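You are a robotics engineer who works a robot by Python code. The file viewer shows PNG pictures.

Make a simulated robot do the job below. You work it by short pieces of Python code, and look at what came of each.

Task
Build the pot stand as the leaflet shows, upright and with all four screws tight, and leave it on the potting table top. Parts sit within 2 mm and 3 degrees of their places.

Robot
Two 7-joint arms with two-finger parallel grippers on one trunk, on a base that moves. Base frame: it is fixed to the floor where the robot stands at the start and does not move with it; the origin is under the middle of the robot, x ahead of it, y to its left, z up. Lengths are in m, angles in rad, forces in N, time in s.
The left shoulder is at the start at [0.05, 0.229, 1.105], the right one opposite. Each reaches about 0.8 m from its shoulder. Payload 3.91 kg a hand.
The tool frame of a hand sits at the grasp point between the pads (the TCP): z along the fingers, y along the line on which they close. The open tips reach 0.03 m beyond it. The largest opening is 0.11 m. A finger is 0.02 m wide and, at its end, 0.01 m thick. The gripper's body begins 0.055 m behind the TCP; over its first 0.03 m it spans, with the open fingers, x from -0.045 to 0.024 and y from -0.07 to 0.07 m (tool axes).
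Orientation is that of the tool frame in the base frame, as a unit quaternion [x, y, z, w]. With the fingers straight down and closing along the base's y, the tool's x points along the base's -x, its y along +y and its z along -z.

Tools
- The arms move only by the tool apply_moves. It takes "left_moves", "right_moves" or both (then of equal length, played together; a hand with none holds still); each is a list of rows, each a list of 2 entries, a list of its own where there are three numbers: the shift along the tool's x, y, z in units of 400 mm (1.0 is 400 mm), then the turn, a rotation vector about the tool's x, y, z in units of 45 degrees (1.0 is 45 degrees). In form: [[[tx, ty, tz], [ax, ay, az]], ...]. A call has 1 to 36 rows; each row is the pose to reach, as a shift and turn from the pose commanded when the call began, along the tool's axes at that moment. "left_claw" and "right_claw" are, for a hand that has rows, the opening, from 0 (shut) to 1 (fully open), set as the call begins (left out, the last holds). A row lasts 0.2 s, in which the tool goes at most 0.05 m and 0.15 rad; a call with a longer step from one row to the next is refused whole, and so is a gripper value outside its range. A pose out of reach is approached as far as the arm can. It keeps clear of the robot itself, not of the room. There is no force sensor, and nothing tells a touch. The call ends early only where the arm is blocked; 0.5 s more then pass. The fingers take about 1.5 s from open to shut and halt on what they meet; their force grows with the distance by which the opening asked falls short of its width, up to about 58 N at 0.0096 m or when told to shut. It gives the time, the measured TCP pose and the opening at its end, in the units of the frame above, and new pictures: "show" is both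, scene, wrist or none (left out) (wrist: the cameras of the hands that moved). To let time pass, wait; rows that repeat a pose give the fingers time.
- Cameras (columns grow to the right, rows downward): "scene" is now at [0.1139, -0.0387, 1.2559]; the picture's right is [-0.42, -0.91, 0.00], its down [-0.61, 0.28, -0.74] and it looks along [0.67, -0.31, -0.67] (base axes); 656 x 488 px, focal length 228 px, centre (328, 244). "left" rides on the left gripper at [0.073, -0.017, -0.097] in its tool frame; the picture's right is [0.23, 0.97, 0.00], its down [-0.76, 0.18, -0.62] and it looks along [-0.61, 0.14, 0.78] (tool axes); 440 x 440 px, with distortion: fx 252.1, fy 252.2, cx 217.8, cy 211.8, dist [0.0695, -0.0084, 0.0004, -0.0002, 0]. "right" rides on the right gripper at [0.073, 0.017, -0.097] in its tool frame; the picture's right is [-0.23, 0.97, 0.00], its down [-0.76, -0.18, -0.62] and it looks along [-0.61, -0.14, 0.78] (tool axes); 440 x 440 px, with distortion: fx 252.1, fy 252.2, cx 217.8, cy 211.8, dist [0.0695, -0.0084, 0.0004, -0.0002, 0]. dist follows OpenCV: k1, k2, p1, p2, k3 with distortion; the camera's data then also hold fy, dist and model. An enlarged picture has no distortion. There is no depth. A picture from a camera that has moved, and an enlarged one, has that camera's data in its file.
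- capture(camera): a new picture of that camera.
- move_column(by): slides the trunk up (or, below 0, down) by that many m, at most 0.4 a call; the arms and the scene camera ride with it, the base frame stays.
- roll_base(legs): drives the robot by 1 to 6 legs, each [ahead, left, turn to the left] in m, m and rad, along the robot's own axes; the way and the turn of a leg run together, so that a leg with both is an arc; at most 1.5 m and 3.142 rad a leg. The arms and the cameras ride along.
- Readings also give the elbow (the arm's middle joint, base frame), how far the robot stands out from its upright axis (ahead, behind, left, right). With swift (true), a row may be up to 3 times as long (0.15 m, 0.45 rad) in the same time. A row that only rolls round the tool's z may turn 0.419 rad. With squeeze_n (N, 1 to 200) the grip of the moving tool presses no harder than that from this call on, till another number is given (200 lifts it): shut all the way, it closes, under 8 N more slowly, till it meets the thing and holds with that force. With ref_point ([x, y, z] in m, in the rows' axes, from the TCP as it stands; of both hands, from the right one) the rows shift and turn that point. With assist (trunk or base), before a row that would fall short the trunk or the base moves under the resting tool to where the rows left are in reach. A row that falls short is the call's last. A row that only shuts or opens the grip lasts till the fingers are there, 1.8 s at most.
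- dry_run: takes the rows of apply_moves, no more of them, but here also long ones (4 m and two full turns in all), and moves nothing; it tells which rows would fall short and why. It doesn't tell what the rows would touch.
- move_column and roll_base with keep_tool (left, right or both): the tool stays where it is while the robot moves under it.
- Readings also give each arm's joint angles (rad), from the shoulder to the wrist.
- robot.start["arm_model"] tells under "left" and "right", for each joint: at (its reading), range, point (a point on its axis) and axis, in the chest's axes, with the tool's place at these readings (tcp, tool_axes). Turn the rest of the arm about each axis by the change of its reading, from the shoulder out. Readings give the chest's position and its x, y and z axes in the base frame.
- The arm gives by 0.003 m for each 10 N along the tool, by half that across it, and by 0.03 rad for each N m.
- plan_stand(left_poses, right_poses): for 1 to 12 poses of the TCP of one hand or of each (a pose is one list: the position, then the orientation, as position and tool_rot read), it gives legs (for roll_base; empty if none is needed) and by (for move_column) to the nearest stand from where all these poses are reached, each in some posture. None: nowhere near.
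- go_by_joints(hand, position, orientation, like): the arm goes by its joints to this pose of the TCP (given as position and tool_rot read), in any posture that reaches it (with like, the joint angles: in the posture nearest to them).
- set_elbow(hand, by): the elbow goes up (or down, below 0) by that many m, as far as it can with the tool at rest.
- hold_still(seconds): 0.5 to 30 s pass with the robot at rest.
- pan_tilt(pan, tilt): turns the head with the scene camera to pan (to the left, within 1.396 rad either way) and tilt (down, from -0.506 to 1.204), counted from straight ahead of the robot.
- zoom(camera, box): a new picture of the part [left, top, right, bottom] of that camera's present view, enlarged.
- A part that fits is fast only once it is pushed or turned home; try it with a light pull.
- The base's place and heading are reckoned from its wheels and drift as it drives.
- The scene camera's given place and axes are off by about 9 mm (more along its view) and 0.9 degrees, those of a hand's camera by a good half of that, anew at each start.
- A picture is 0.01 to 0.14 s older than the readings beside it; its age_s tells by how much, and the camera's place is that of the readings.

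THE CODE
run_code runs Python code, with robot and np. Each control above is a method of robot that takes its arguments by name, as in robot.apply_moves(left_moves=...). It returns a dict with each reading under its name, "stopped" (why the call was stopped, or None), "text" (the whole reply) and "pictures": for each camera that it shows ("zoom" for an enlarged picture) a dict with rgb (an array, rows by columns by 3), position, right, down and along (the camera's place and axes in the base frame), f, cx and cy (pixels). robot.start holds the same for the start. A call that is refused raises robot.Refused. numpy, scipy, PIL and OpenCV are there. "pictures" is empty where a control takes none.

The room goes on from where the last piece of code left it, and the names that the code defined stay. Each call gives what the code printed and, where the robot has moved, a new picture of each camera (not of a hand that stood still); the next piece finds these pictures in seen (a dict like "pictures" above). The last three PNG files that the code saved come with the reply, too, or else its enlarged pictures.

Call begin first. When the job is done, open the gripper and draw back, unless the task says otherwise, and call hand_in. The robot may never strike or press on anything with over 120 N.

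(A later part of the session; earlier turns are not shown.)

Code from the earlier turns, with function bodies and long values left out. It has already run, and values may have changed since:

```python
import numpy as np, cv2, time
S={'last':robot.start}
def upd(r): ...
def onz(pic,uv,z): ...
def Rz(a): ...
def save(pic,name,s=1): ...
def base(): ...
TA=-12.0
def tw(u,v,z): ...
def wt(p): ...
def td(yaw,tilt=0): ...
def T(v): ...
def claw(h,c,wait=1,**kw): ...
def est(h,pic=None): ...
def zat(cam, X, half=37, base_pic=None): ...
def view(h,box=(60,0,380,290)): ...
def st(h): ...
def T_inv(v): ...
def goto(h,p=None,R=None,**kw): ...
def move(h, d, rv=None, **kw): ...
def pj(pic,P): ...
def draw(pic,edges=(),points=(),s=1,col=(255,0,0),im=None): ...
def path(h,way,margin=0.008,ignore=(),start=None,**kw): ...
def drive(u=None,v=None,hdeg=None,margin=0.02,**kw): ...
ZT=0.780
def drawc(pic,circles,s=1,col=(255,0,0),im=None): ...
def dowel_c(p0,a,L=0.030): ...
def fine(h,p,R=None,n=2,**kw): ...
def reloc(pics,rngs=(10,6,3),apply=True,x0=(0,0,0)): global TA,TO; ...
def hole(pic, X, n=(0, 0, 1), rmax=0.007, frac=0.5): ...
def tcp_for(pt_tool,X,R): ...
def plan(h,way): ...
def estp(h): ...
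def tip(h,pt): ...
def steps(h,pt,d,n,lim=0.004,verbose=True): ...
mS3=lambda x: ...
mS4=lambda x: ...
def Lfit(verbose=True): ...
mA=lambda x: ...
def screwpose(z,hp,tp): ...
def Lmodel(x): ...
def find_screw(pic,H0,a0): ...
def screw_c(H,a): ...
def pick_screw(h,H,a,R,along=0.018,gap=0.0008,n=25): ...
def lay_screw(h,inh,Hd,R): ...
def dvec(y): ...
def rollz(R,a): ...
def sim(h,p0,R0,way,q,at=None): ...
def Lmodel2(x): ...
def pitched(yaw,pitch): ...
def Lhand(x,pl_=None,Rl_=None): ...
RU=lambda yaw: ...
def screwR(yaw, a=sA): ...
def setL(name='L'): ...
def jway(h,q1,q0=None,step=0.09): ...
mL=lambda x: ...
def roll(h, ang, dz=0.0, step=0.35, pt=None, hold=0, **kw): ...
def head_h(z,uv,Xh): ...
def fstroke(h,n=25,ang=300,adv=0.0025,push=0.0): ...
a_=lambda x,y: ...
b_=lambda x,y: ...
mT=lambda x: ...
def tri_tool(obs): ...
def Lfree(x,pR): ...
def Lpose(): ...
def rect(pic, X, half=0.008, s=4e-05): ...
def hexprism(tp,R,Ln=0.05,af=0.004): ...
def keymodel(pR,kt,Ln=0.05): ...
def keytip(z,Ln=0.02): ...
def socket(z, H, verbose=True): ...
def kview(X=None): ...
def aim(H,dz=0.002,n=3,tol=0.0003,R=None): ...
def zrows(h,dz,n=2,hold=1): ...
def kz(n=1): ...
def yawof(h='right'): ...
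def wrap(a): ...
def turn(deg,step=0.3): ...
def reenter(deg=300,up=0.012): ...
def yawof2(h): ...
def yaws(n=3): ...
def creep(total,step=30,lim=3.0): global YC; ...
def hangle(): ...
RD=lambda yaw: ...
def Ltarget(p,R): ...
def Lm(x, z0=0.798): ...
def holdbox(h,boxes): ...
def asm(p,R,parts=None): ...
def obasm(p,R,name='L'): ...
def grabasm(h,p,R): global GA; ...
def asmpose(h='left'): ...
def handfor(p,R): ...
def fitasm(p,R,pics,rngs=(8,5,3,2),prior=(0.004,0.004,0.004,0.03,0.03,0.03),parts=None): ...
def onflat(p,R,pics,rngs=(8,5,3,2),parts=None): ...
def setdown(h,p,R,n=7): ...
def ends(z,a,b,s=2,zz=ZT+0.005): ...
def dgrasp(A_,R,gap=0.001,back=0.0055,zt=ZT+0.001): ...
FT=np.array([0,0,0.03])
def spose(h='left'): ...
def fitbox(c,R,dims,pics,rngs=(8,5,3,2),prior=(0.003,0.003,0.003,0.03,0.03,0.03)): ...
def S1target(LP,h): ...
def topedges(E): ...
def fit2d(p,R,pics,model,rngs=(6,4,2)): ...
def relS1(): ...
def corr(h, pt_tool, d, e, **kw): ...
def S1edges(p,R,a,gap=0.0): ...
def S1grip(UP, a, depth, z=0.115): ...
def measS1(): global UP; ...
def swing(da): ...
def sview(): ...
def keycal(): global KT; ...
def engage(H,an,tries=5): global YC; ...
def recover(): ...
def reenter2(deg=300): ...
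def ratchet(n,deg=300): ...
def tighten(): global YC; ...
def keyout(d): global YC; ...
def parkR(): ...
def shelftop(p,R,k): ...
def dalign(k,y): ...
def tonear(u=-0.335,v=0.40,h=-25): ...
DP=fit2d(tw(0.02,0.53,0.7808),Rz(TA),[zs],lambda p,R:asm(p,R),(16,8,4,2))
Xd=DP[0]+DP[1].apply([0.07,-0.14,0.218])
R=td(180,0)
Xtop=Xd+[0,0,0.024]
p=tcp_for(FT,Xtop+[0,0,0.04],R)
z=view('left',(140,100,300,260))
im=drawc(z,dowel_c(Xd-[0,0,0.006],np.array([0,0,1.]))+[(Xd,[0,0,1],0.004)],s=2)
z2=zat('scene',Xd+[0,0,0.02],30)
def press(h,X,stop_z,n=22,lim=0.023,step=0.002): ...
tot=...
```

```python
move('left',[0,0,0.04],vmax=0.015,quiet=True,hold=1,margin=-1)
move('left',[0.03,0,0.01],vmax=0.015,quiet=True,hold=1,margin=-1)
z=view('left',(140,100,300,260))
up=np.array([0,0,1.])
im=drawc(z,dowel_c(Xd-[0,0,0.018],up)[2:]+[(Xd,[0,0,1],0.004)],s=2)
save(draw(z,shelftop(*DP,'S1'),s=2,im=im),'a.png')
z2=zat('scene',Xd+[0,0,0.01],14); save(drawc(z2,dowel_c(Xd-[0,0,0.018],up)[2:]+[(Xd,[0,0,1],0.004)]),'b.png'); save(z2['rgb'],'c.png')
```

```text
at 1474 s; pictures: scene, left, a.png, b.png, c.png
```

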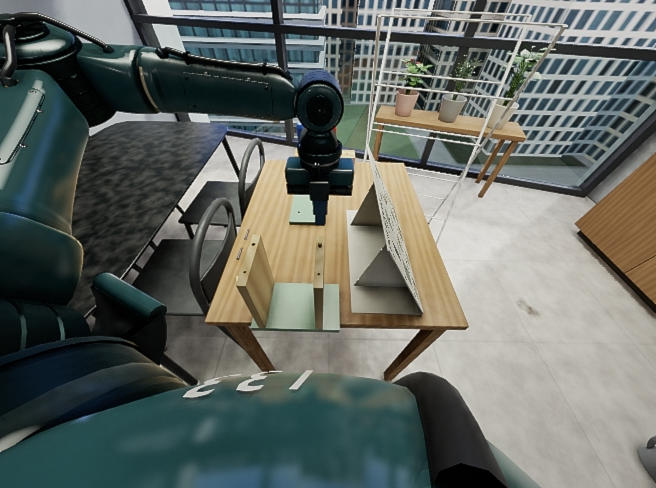

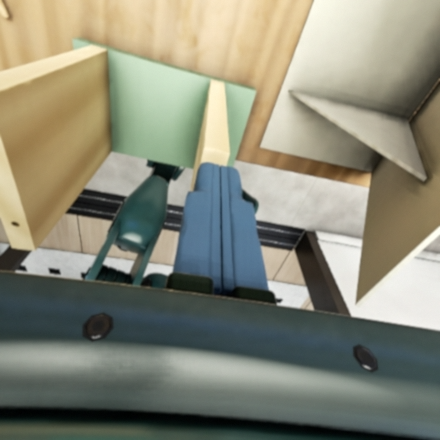

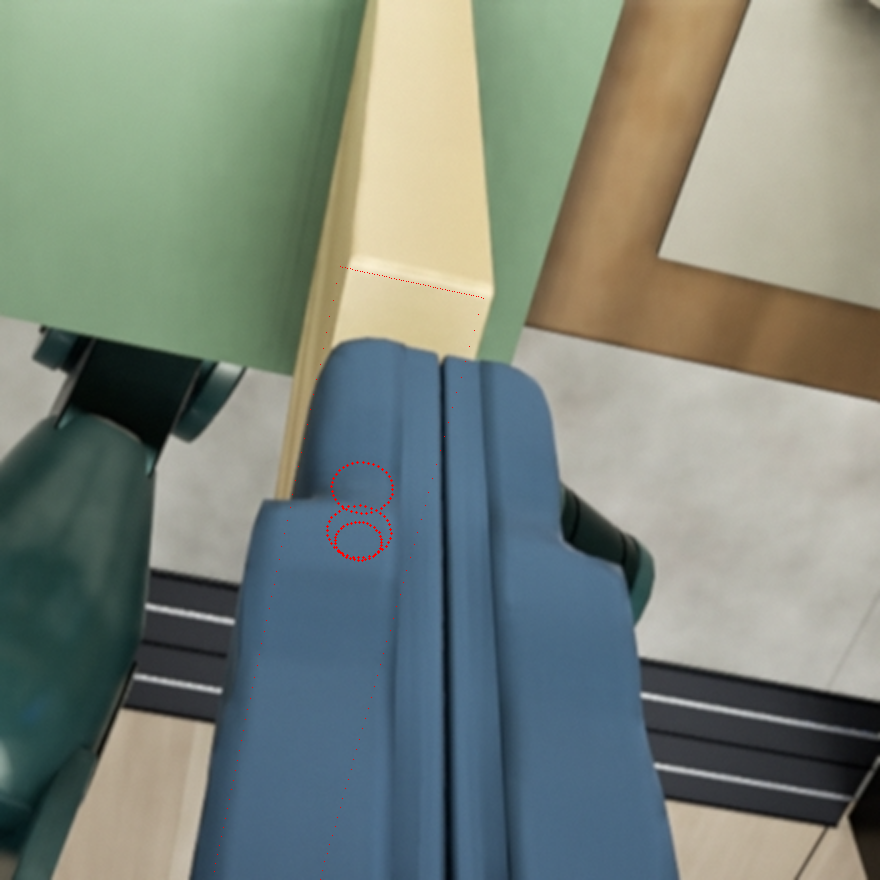

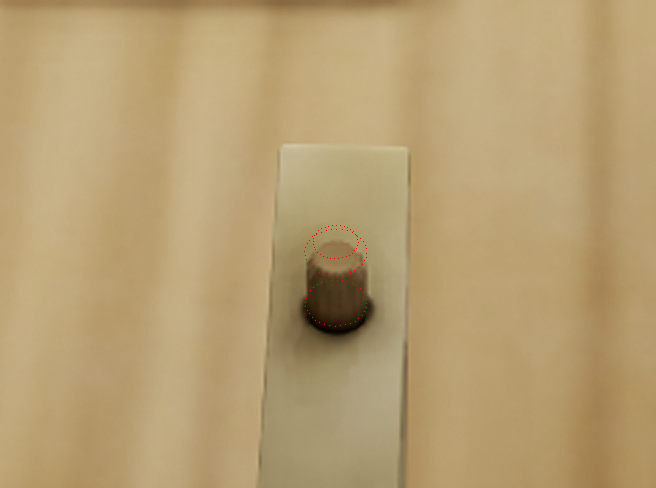

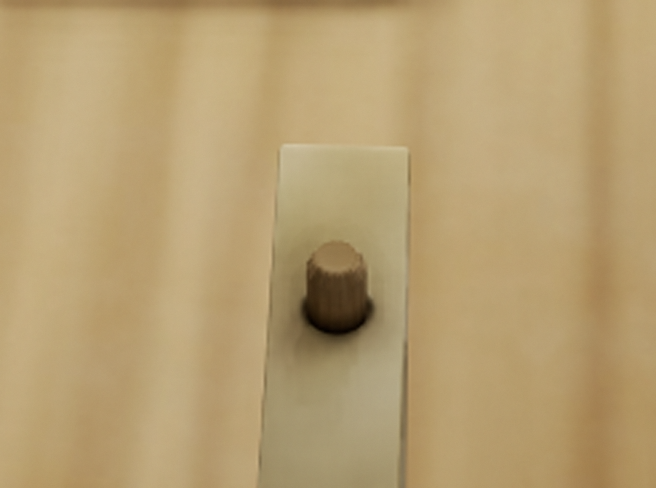

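```python
z2=zat('scene',Xd+[0,0,0.01],14)
Dq=fit2d(*DP,[z2,zat('scene',Xd+[0,0,0.0],60)],lambda p,R:shelftop(p,R,'S1'),rngs=(10,6,3))
Xq=Dq[0]+Dq[1].apply([0.07,-0.14,0.218]); print(wt(Xq))
ims=[]
for hh in (0.009,0.010,0.011,0.012):
    im=drawc(z2,[(Xq+[0,0,hh],up,0.0029),(Xq,up,0.0047)],s=3)
    c=(pj(z2,Xq+[0,0,0.005])[0]*3).astype(int)
    ims.append(im[c[1]-220:c[1]+220,c[0]-150:c[0]+150])
save(np.concatenate(ims,1),'a.png')
save(draw(z2,shelftop(*Dq,'S1')),'b.png')
```

```text
n 162 med px 0.55
fit2d [-0.4  0.1] -0.19
[0.0875 0.39   0.9988]
at 1474 s; pictures: a.png, b.png
```

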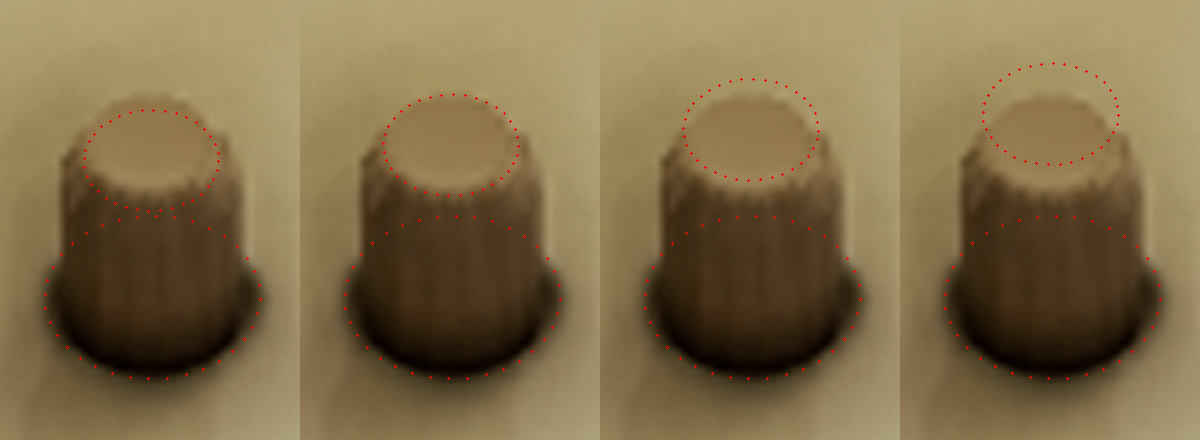

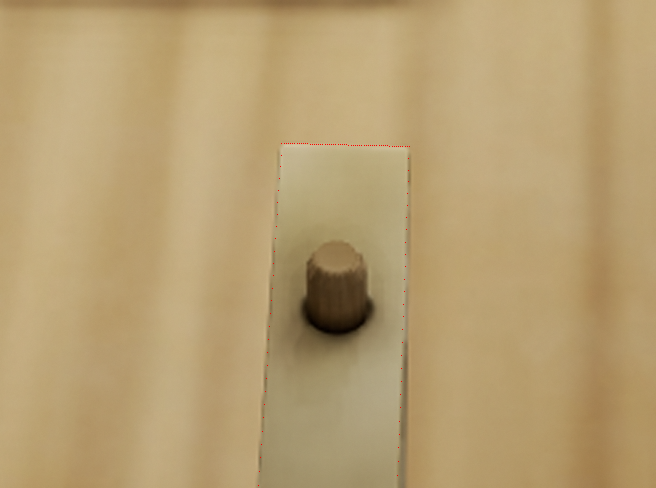

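```python
X2=DP[0]+DP[1].apply([0.07,0,0.218]); print(wt(X2))
R=td(180,0)
way=[(tw(0.12,0.42,1.10),R),(tw(0.045,0.513,1.10),R),(tw(0.045,0.513,1.045),R)]
plan('left',way)
path('left',way,vmax=0.03,hold=1)
z=zat('left',X2,20)
a=z['rgb'].astype(np.float32)
save(np.clip((a/255)**0.45*270,0,255).astype(np.uint8),'a.png')
print(wt(z['position']))
```

```text
[0.0887 0.5302 0.9988]
  end q [ 1.96  1.31 -1.91  2.41  1.67 -1.53 -1.62] min margin 0.11 elb [0.01 0.81 1.25]
every row is in reach {'L': (0.017, 'finger')}
clear {'L': (0.017, 'finger')}
left uvz [0.046  0.5131 1.0463] z [ 0.  0. -1.] y [ 0.001 -1.    -0.   ] w 0.0 q [ 1.94  1.31 -1.89  2.4   1.66 -1.53 -1.63] elb [0.01 0.81 1.25]
[0.1157 0.5279 1.1331]
at 1477 s; pictures: scene, left, a.png
```

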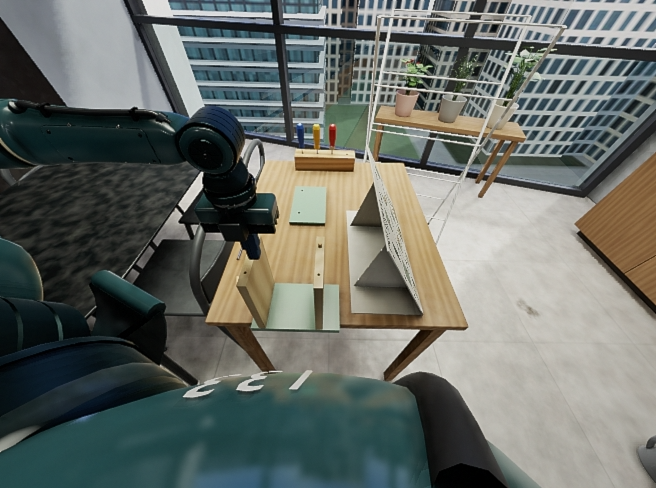

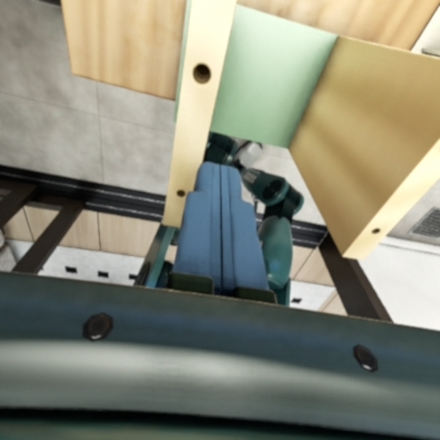

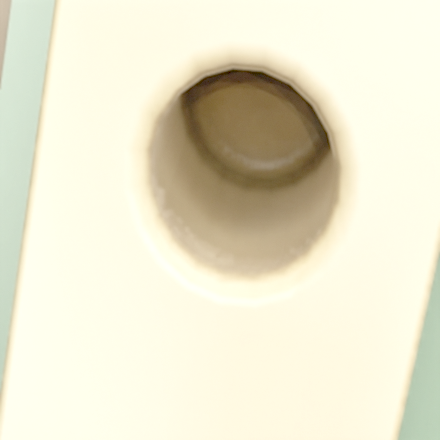

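```python
Xh=onz(z,(244,172),X2[2]-0.0005); print(wt(Xh))
zz={**z,'rgb':np.clip((a/255)**0.6*290,0,255).astype(np.uint8)}
ims=[]
for dd in (0.018,0.020,0.022):
    im=drawc(zz,[(Xh,up,0.0042),(Xh-[0,0,dd-0.0005],up,0.0042)],s=2)
    ims.append(im[80:640,260:720])
save(np.concatenate(ims,1),'a.png')
```

```text
[0.0907 0.5298 0.9983]
at 1477 s; pictures: a.png
```

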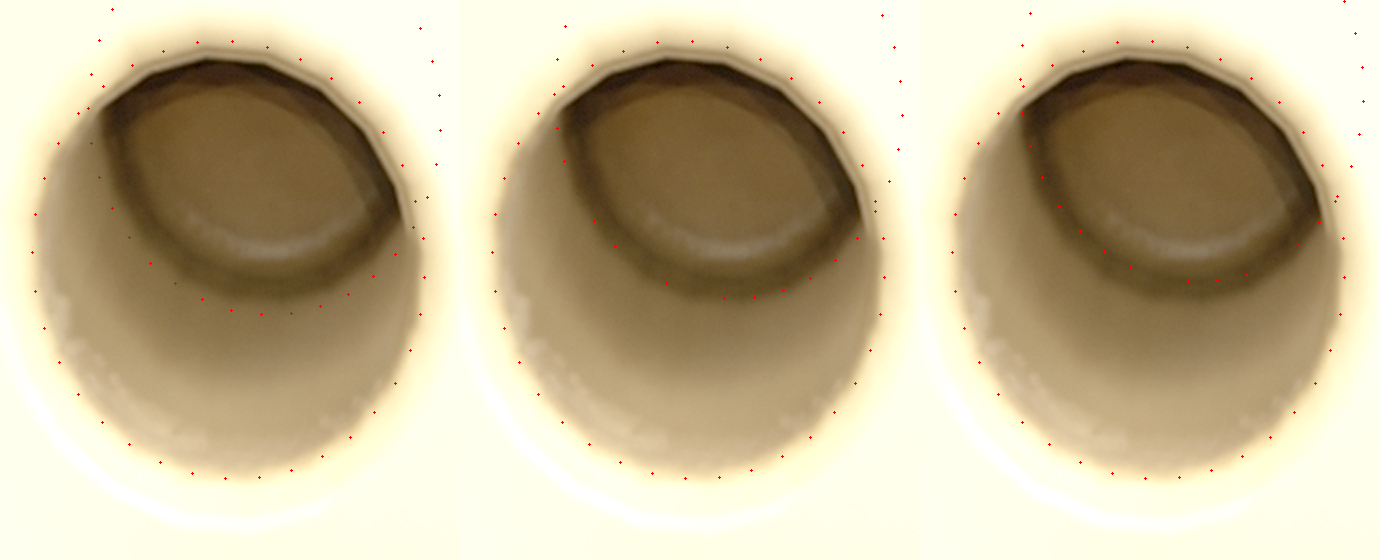

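```python
R=td(197.6,30)
E=tw(0.144,0.635,ZT+0.004)
pg=dgrasp(E,R,gap=0.0007,back=0.0035,zt=0.780); print(wt(pg))
way=[(tw(0.045,0.513,1.10),td(180,0)),(tw(0.22,0.62,1.10),td(190,15)),(pg+T([0.02,0.003,0.12]),R),(pg+[0,0,0.035],R)]
plan('left',way)
```

```text
[0.1467 0.6359 0.8117]
  end q [ 1.43  1.21 -2.08  1.41  2.06 -1.29 -2.41] min margin 0.12 elb [0.03 0.79 1.19]
every row is in reach {'chair': (0.037, 'hand'), 'L': (0.031, 'finger')}
at 1477 s; pictures: scene
```

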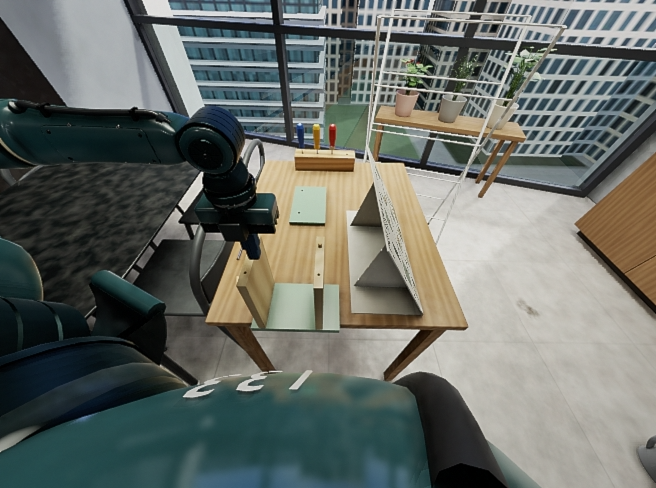

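```python
way[-1]=(pg+T([-0.02,-0.006,0.035]),R)
path('left',way,vmax=0.035,claw=0.17,hold=1)
z=view('left',(120,40,320,240)); save(cv2.resize(z['rgb'],None,fx=2,fy=2,interpolation=cv2.INTER_CUBIC),'a.png')
```

```text
clear {'chair': (0.043, 'hand'), 'L': (0.031, 'finger')}
left uvz [0.1264 0.6302 0.8473] z [-0.473 -0.151 -0.868] y [ 0.298 -0.954  0.003] w 0.019 q [ 1.42  1.26 -2.07  1.51  2.02 -1.26 -2.35] elb [0.02 0.8  1.19]
at 1481 s; pictures: scene, left, a.png
```

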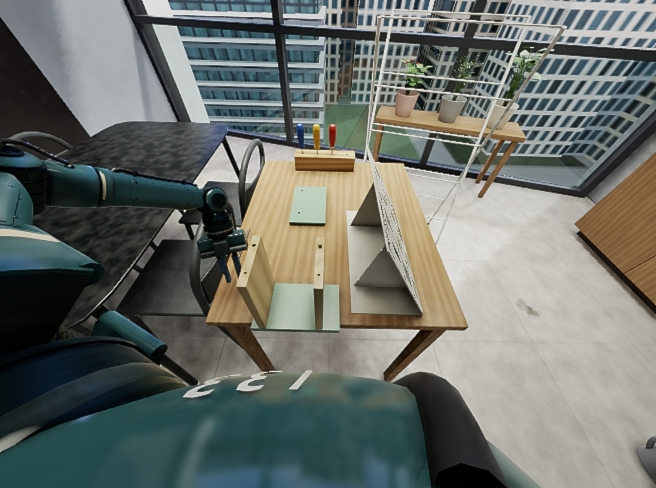

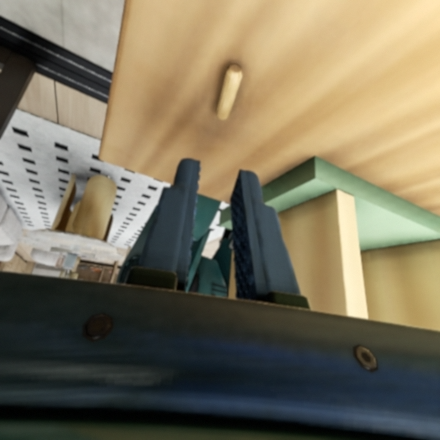

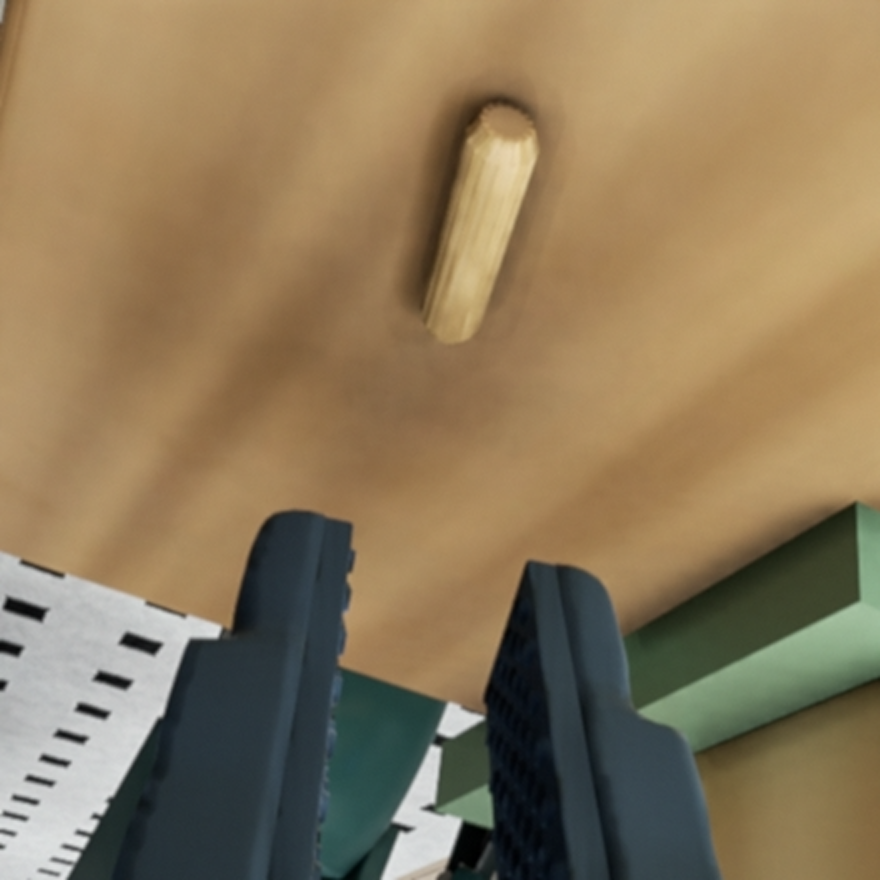

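```python
E,E2,yw=ends(z,(507,122),(451,322),zz=ZT+0.004)
R=td(yw,30); pg=dgrasp(E,R,gap=0.0007,back=0.0035,zt=0.780)
goto('left',pg+[0,0,0.03],R,quiet=True)
fine('left',pg+[0,0,0.008],R,vmax=0.012)
z=view('left',(170,100,270,200)); ad=(E2-E)/np.linalg.norm(E2-E)
save(drawc(z,dowel_c(E,ad),s=2),'a.png')
```

```text
[0.147  0.6388 0.784 ] [0.1192 0.6296 0.784 ] len 0.0293 yaw -161.8
left uvz [0.1495 0.6396 0.8199] z [-0.47  -0.154 -0.869] y [ 0.311 -0.95   0.   ] w 0.019 q [ 1.38  1.17 -2.11  1.33  2.1  -1.23 -2.46] elb [0.04 0.78 1.18]
at 1483 s; pictures: scene, left, a.png
```

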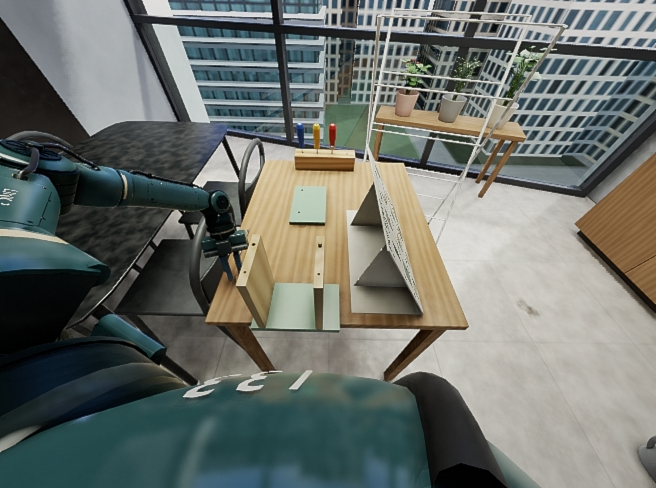

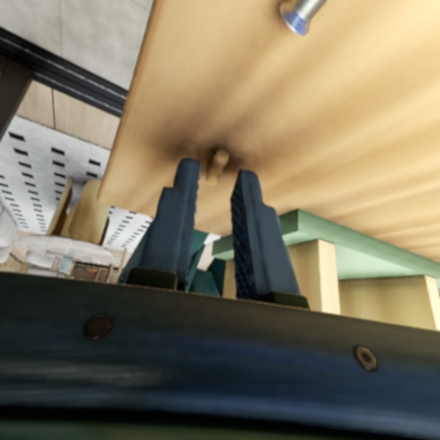

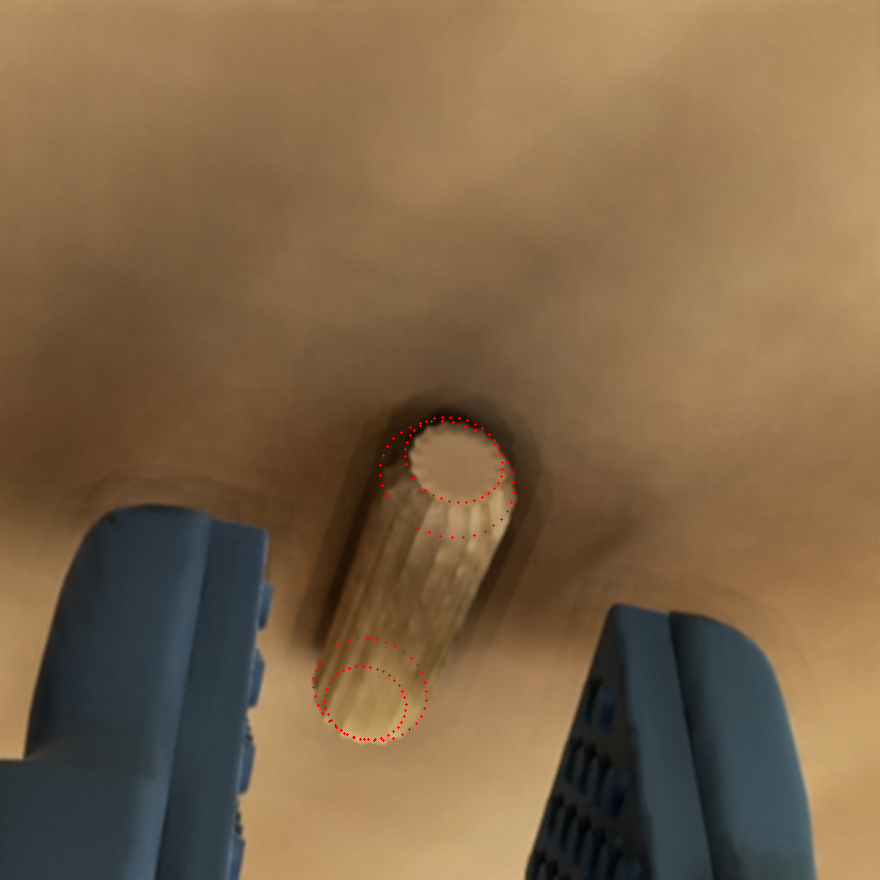

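```python
move('left',T_inv(pg-estp('left')[0]),vmax=0.005,hold=1,quiet=True)
r=claw('left',0,squeeze_n=30); pp,RR=estp('left'); print('w',r['left_grip_width'])
rear=RR.inv().apply(E-pp); AXm=RR.inv().apply(ad); print(rear,AXm)
move('left',[0,0,0.05],vmax=0.015,quiet=True,hold=1); print('w',S['last']['left_grip_width'])
z=view('left',(170,120,270,220)); p,Rr=z['tcp']
rear[1]=0; AX=np.array([-0.866,0,0.5])
save(drawc(z,dowel_c(p+Rr.apply(rear),Rr.apply(AX)),s=2),'a.png')
```

```text
w 0.0062
[ 0.0107 -0.      0.0256] [-0.87   -0.0003  0.493 ]
w 0.0061
at 1486 s; pictures: scene, left, a.png
```

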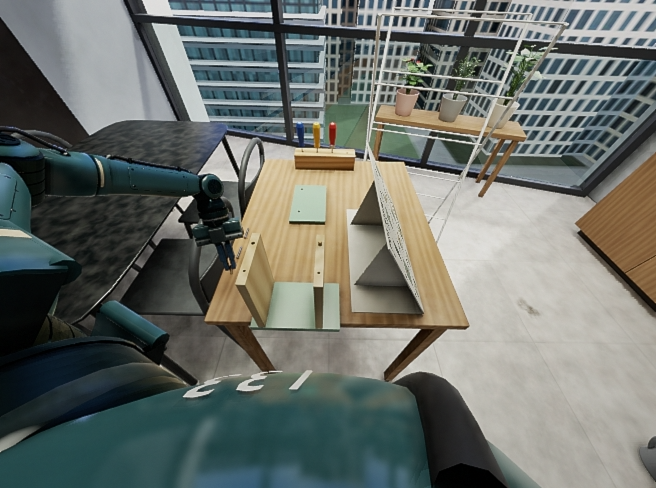

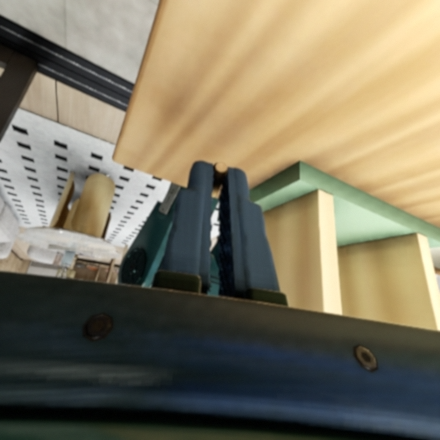

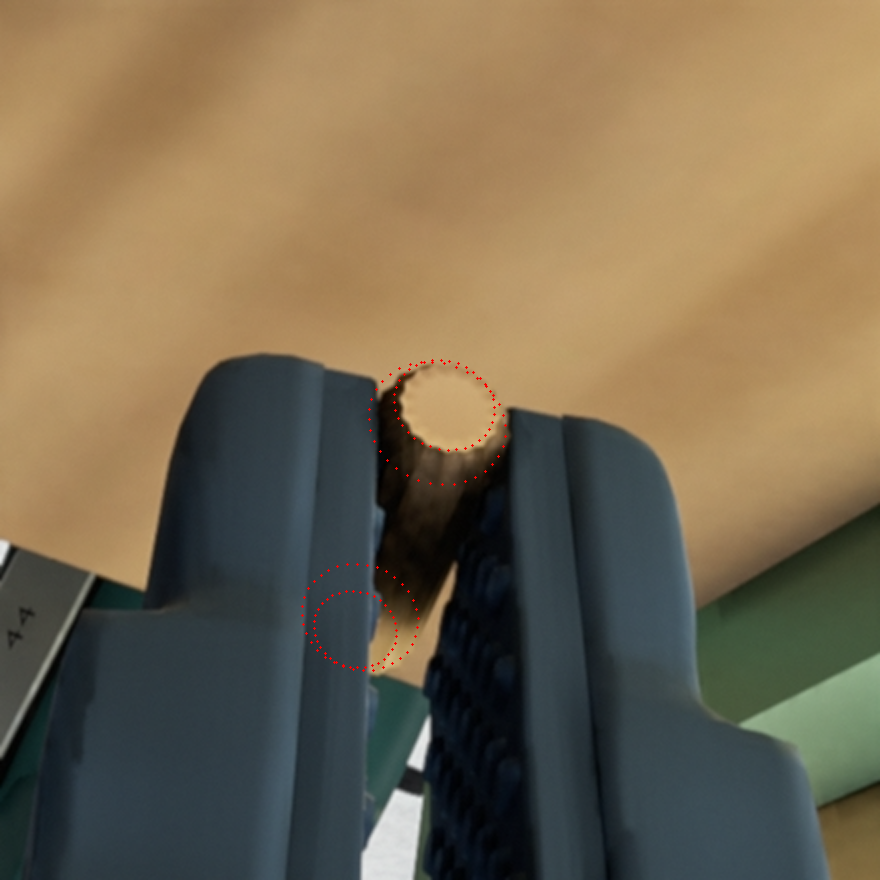

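```python
DT=rear+0.03*AX; print(DT)
X2=tw(0.0897,0.530,0.9988)
goto('left',tw(0.19,0.645,1.08),td(190,10),vmax=0.035)
q=np.array(S['last']['left_joint angles']); p0,R0=est('left')
for yw in (60,75,90,105,120,135):
    Rr=td(yw,-60); pt=tcp_for(DT,X2,Rr)
    print(yw); qs=sim('left',p0,R0,[(tw(0.17,0.62,1.14),td((yw+190)/2,-25)),(pt+[0,0,0.05],Rr),(pt+[0,0,0.003],Rr)],q)
```

```text
[-0.0153  0.      0.0406]
clear {'chair': (0.056, 'hand')}
left uvz [0.1887 0.6445 1.0808] z [-0.166 -0.036 -0.985] y [ 0.173 -0.985  0.006] w 0.0061 q [ 2.    1.42 -1.88  1.71  1.79 -1.78 -2.22] elb [-0.01  0.83  1.23]
60
  start [ 2.    1.42 -1.88  1.71  1.79 -1.78 -2.22] end [ 2.97  2.55 -2.57  1.78  1.88 -2.01 -3.  ] margin 0.00 min|q6| 1.47 maxstep 0.21 err 0.100 {'L': (0.015, 'finger')}
75
  start [ 2.    1.42 -1.88  1.71  1.79 -1.78 -2.22] end [ 2.97  2.57 -2.48  2.03  1.73 -2.01 -3.  ] margin 0.00 min|q6| 1.41 maxstep 0.21 err 0.086 {'L': (0.015, 'finger')}
90
  start [ 2.    1.42 -1.88  1.71  1.79 -1.78 -2.22] end [ 2.97  2.57 -2.39  2.16  1.68 -1.8  -3.  ] margin 0.00 min|q6| 1.33 maxstep 0.20 err 0.048 {'L': (0.015, 'finger')}
105
  start [ 2.    1.42 -1.88  1.71  1.79 -1.78 -2.22] end [ 2.78  2.57 -2.34  2.32  1.63 -1.51 -3.  ] margin 0.00 min|q6| 1.20 maxstep 0.16 err 0.012 {'L': (0.015, 'finger')}
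120
  start [ 2.    1.42 -1.88  1.71  1.79 -1.78 -2.22] end [ 2.35  2.47 -2.3   2.47  1.56 -0.98 -3.  ] margin 0.00 min|q6| 0.96 maxstep 0.09 err 0.000 {'L': (0.015, 'finger')}
135
  start [ 2.    1.42 -1.88  1.71  1.79 -1.78 -2.22] end [ 1.88  2.29 -2.2   2.51  1.01 -0.52 -3.  ] margin 0.00 min|q6| 0.52 maxstep 0.13 err 0.080 {'L': (0.015, 'finger')}
at 1488 s; pictures: scene, left
```

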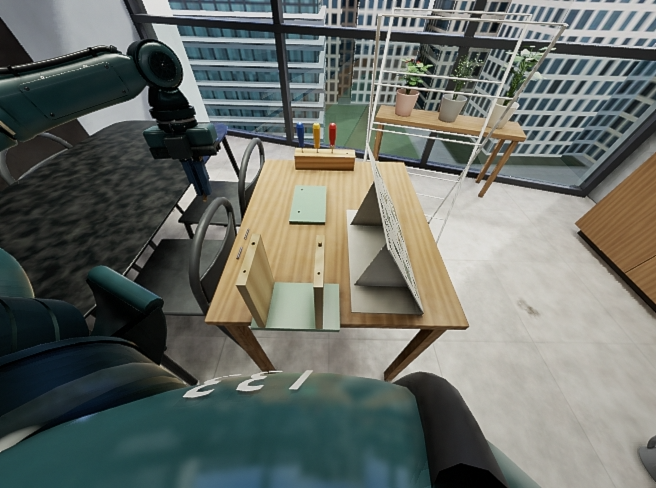

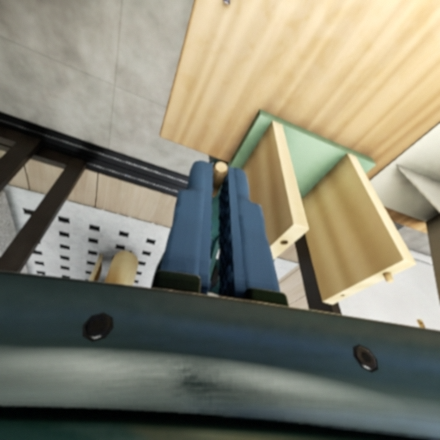

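```python
goto('left',tw(0.20,0.56,1.14),td(180,0),vmax=0.04)
drive(-0.42,0.41); drive(hdeg=0); drive(-0.50,0.42)
upd(robot.pan_tilt(pan=0.05,tilt=0.75))
ims=reloc([zat('scene',tw(0.25,0.3,ZT),110)],rngs=(16,10,6,3)); save(ims[0],'a.png'); st('left')
q=np.array(S['last']['left_joint angles']); p0,R0=est('left')
X2=tw(0.0897,0.530,0.9988)
for yw in (160,170,180,190):
    Rr=td(yw,-60); pt=tcp_for(DT,X2,Rr)
    print(yw); qs=sim('left',p0,R0,[(pt+T([-0.03,0,0.07]),Rr),(pt+[0,0,0.003],Rr)],q)
```

```text
left uvz [0.2013 0.56   1.1398] z [-0.004  0.004 -1.   ] y [ 0.007 -1.    -0.004] w 0.0061 q [ 2.14  1.2  -1.89  1.75  1.81 -1.76 -2.16] elb [0.02 0.79 1.27]
base [-0.4157  0.4079  0.    ] -25.24 None
base [-0.4148  0.4091  0.    ] -0.14 None
base [-0.4991  0.4186  0.    ] 0.03 None
n 156 med px 0.42
table shift [-0.0119 -0.001  -0.0035]
left uvz [-0.0695  0.7982  1.1388] z [-0.005  0.001 -1.   ] y [ 0.433 -0.902 -0.003] w 0.0061 q [ 2.14  1.2  -1.89  1.75  1.81 -1.76 -2.16] elb [-0.33  0.93  1.27]
160
  start [ 2.14  1.2  -1.89  1.75  1.81 -1.76 -2.16] end [ 1.64  0.79 -1.91  2.    0.38 -0.81 -1.67] margin 0.31 min|q6| 0.81 maxstep 0.10 err 0.000 {'L': (0.015, 'finger')}
170
  start [ 2.14  1.2  -1.89  1.75  1.81 -1.76 -2.16] end [ 1.7   0.68 -1.98  2.    0.37 -1.03 -1.47] margin 0.31 min|q6| 1.03 maxstep 0.09 err 0.000 {'L': (0.015, 'finger')}
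180
  start [ 2.14  1.2  -1.89  1.75  1.81 -1.76 -2.16] end [ 1.75  0.56 -2.04  1.98  0.43 -1.22 -1.3 ] margin 0.30 min|q6| 1.22 maxstep 0.08 err 0.000 {'L': (0.015, 'finger')}
190
  start [ 2.14  1.2  -1.89  1.75  1.81 -1.76 -2.16] end [ 1.79  0.43 -2.08  1.92  0.55 -1.37 -1.16] margin 0.30 min|q6| 1.37 maxstep 0.07 err 0.000 {'L': (0.015, 'finger')}
at 1495 s; pictures: scene, right, left, a.png
```

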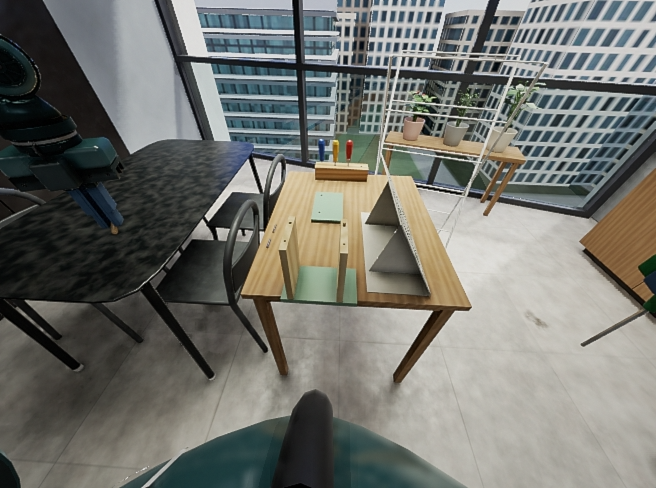

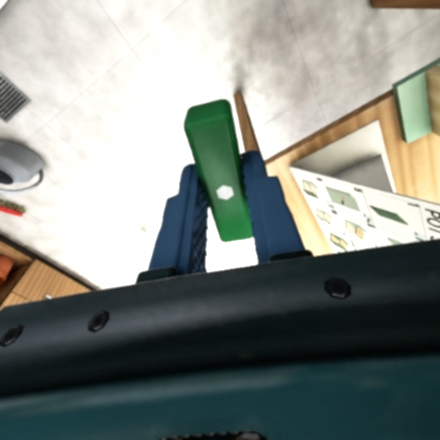

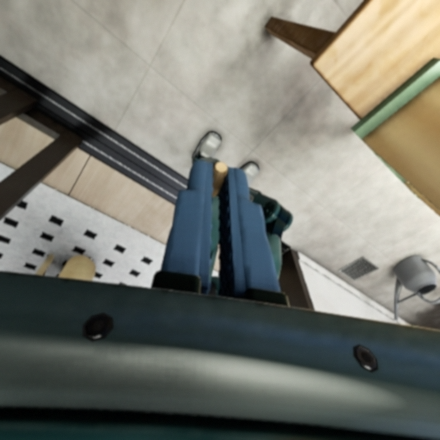

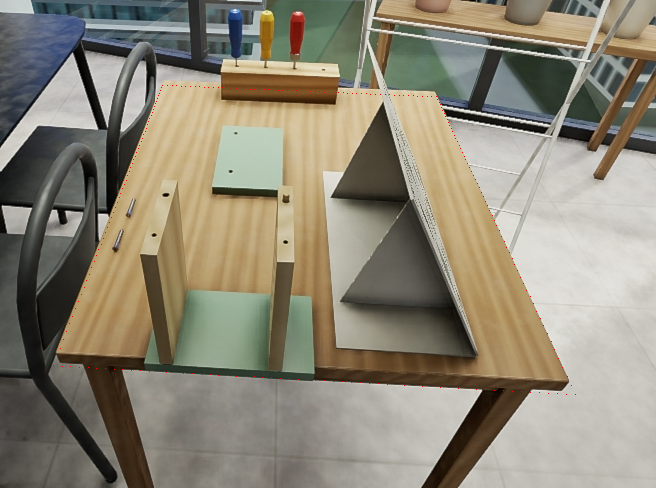

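```python
zt_=zat('scene',tw(0.25,0.3,ZT),110)
ims=reloc([zt_],rngs=(5,4,3),x0=(0.016,0,0)); save(ims[0],'a.png')
zu=zat('scene',tw(0.06,0.46,0.9),70)
DP=onflat(tw(0.019,0.530,0.7808),Rz(TA),[zu],rngs=(10,6,4,2)); print(wt(DP[0]),T_inv(DP[1].apply([1,0,0])))
save(draw(zu,asm(*DP)),'b.png'); obasm(*DP); print(wt(base()[0]))
```

```text
n 160 med px 0.43
table shift [ 0.0193  0.0004 -0.0011]
n 342 med px 0.23
fit [-10.2  -0.2   0.4] [-0.   -0.   -0.33]
[0.0088 0.5298 0.7812] [ 1.     -0.0057  0.    ]
[-0.5088  0.417   0.    ]
at 1495 s; pictures: a.png, b.png
```

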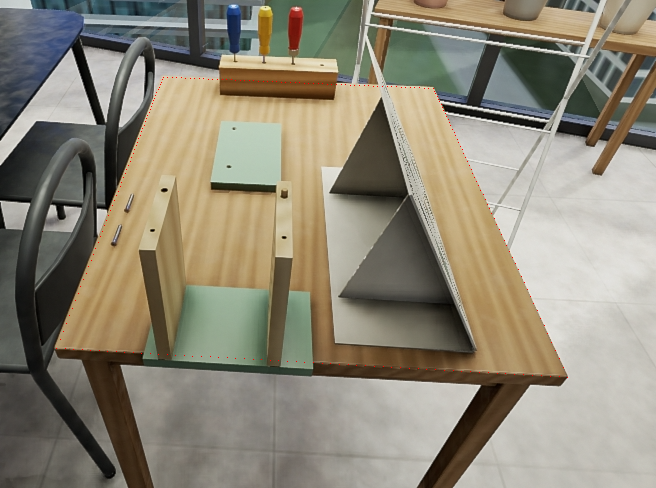

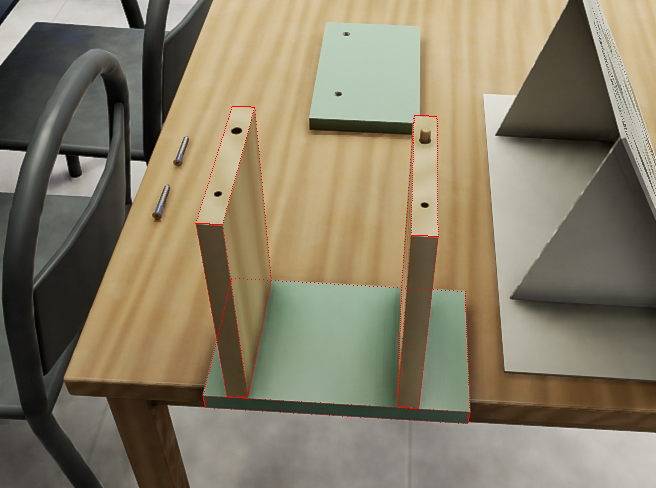

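```python
X2=DP[0]+DP[1].apply([0.07,0,0.218]); Rr=td(170,-60); pt=tcp_for(DT,X2,Rr)
path('left',[(pt+T([-0.05,0.02,0.08]),Rr),(pt+T([-0.04,0,0.02]),Rr)],vmax=0.035,hold=1)
z=view('left',(140,60,300,220))
Dz=fit2d(*DP,[z],lambda p,R:shelftop(p,R,'S2'),rngs=(16,8,4,2))
Xn=Dz[0]+Dz[1].apply([0.07,0,0.218]); print(wt(Xn))
try:
    Xh,dia,e_=hole(z,Xn); print(wt(Xh),dia,e_)
except Exception as e: print(e)
save(draw(z,shelftop(*Dz,'S2'),s=2,im=drawc(z,[(Xn,up,0.004)],s=2)),'a.png')
```

```text
clear {'L': (0.032, 'finger')}
left uvz [0.0118 0.5351 1.0522] z [ 0.852 -0.147 -0.502] y [-0.171 -0.985 -0.002] w 0.0061 q [ 1.72  0.73 -1.95  2.14  0.4  -1.13 -1.48] elb [-0.22  0.84  1.24]
n 38 med px 0.1
fit2d [-0.8  0. ] -0.14
[0.078  0.5293 0.9992]
[0.0783 0.5293 0.9992] 0.008129342382783462 2.8476536236192104e-05
at 1498 s; pictures: scene, left, a.png
```

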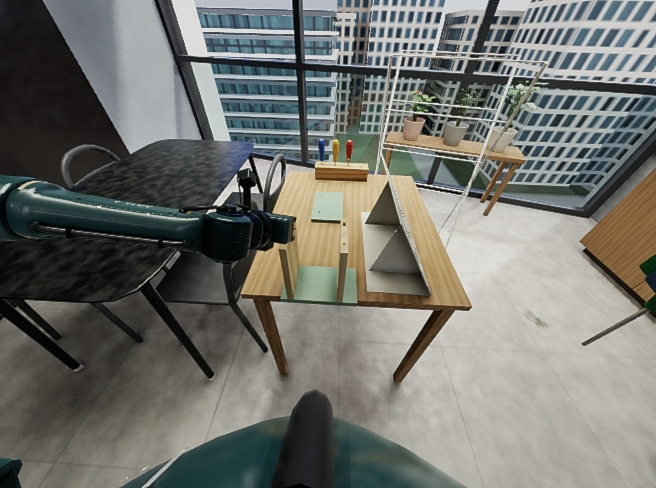

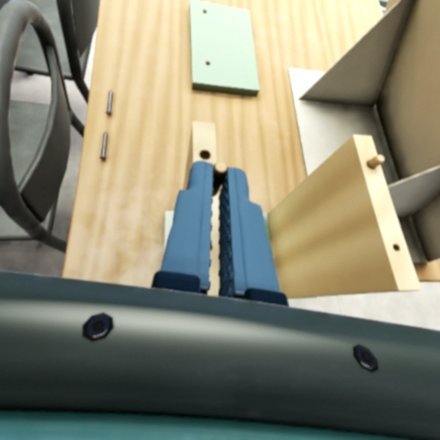

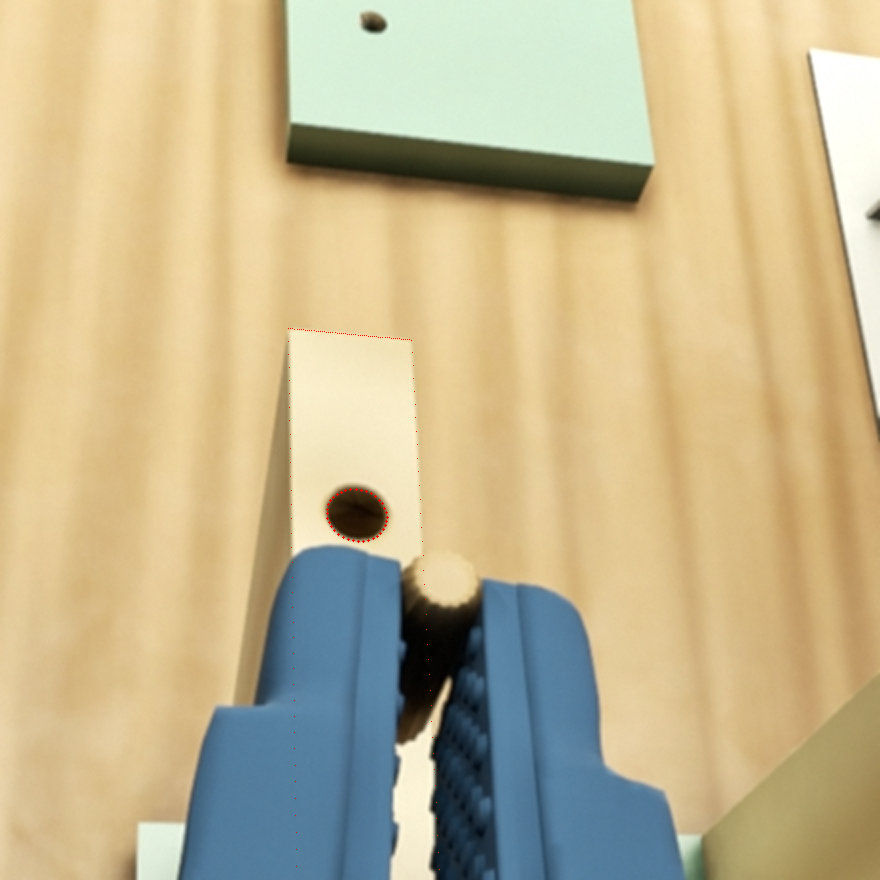

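```python
pt=tcp_for(DT,Xh,Rr)
goto('left',pt+[0,0,0.012],Rr,vmax=0.02,quiet=True,ignore=('L',))
fine('left',pt+[0,0,0.003],Rr,ignore=('L',))
dalign('S2',0)
```

```text
left uvz [0.0507 0.5358 1.0359] z [ 0.851 -0.158 -0.5  ] y [-0.179 -0.984  0.007] w 0.0061 q [ 1.69  0.69 -1.96  1.98  0.39 -1.   -1.5 ] elb [-0.21  0.83  1.22]
n 21 med px 0.14
[ 0.7 -1.1] [ 0.18 -2.33 -2.9 ]
n 32 med px 0.22
[1.3 0.4] [ 0.07  2.47 -2.75]
n 21 med px 0.12
[ 0.8 -1.6] [ 0.14 -2.28 -2.67]
at 1502 s; pictures: scene, left, a.png
```

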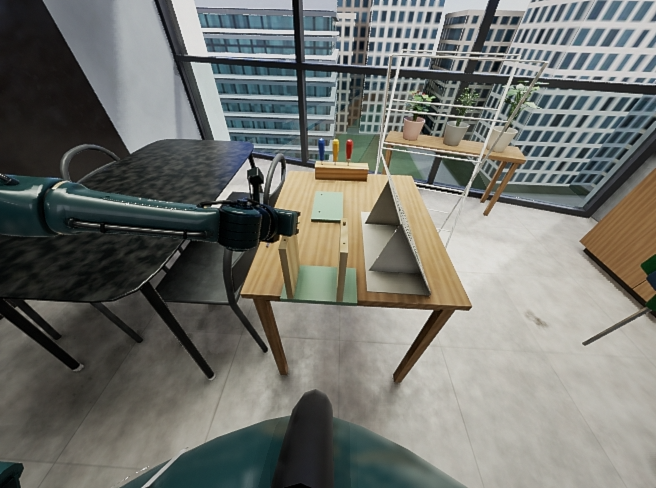

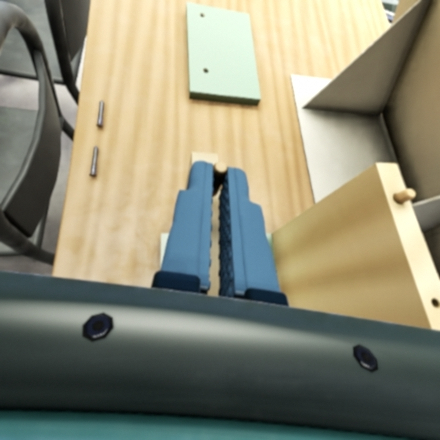

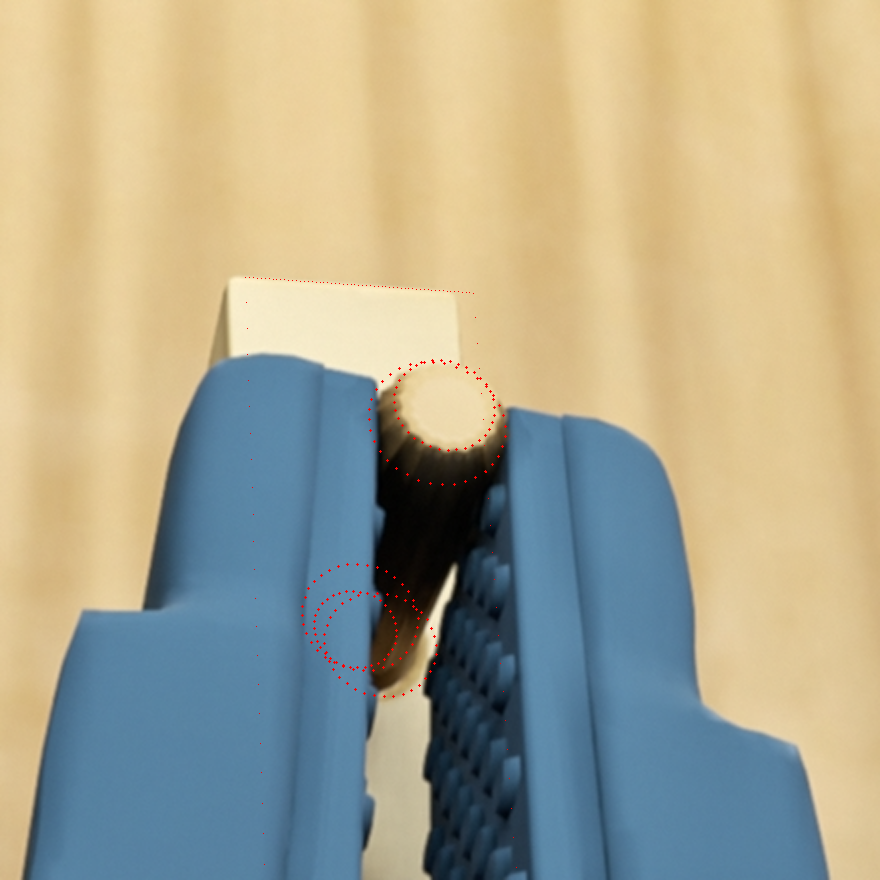

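```python
move('left',[0,0.0016,0],quiet=True,hold=1,ignore=('L',))
z=view('left',(170,120,270,220)); p,R=z['tcp']
Xn=Dz[0]+Dz[1].apply([0.07,0,0.218])
im=draw(z,shelftop(*Dz,'S2'),s=2,im=drawc(z,dowel_c(p+R.apply(DT-AX*0.03),R.apply(AX))+[(Xn,[0,0,1],0.004)],s=2)); save(im,'a.png')
print(T_inv(Xn-(p+R.apply(DT)))*1e3)
```

```text
[-0.2963  0.6267 -2.5675]
at 1503 s; pictures: scene, a.png
```

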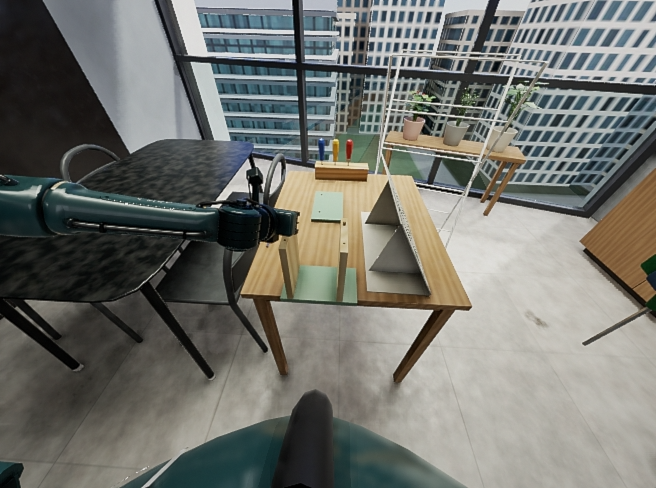

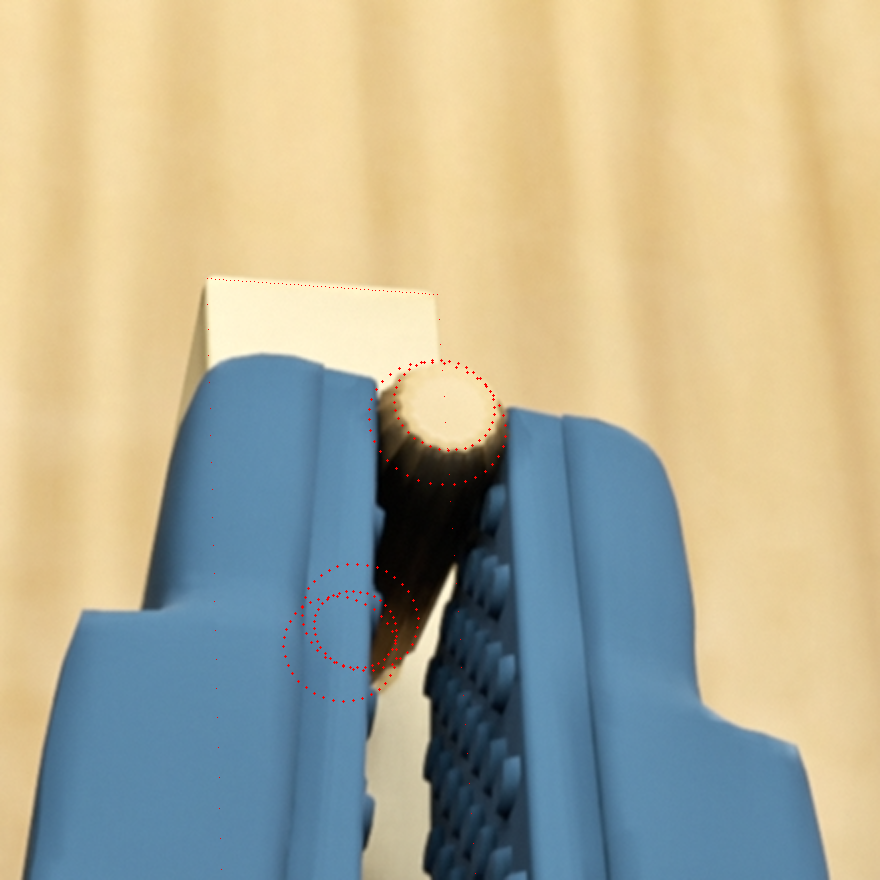

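```python
move('left',[0,0.0007,0],quiet=True,hold=1,ignore=('L',))
d=steps('left',DT,[0,0,-0.0015],8,lim=0.004)
z=view('left',(170,120,270,220)); p,R=z['tcp']
im=draw(z,shelftop(*Dz,'S2'),s=2,im=drawc(z,dowel_c(p+R.apply(DT-AX*0.03),R.apply(AX))+[(Xn,[0,0,1],0.004)],s=2)); save(im,'a.png'); print(S['last']['left_grip_width'])
```

```text
0 [0.0788 0.5295 1.0009] dev mm [-0.2 -0.2  0.5]
1 [0.0785 0.5297 0.9988] dev mm [-0.4  0.  -0.1]
2 [0.0782 0.5299 0.9974] dev mm [-0.8  0.2  0. ]
3 [0.0798 0.5303 0.9968] dev mm [0.9 0.6 0.9]
4 [0.0798 0.5296 0.9947] dev mm [ 0.8 -0.1  0.3]
5 [0.0798 0.5295 0.9944] dev mm [ 0.9 -0.2  1.5]
6 [0.0797 0.5297 0.9924] dev mm [0.7 0.  1. ]
7 [0.0801 0.5297 0.9923] dev mm [1.1 0.  2.4]
0.0061
at 1508 s; pictures: scene, left, a.png
```

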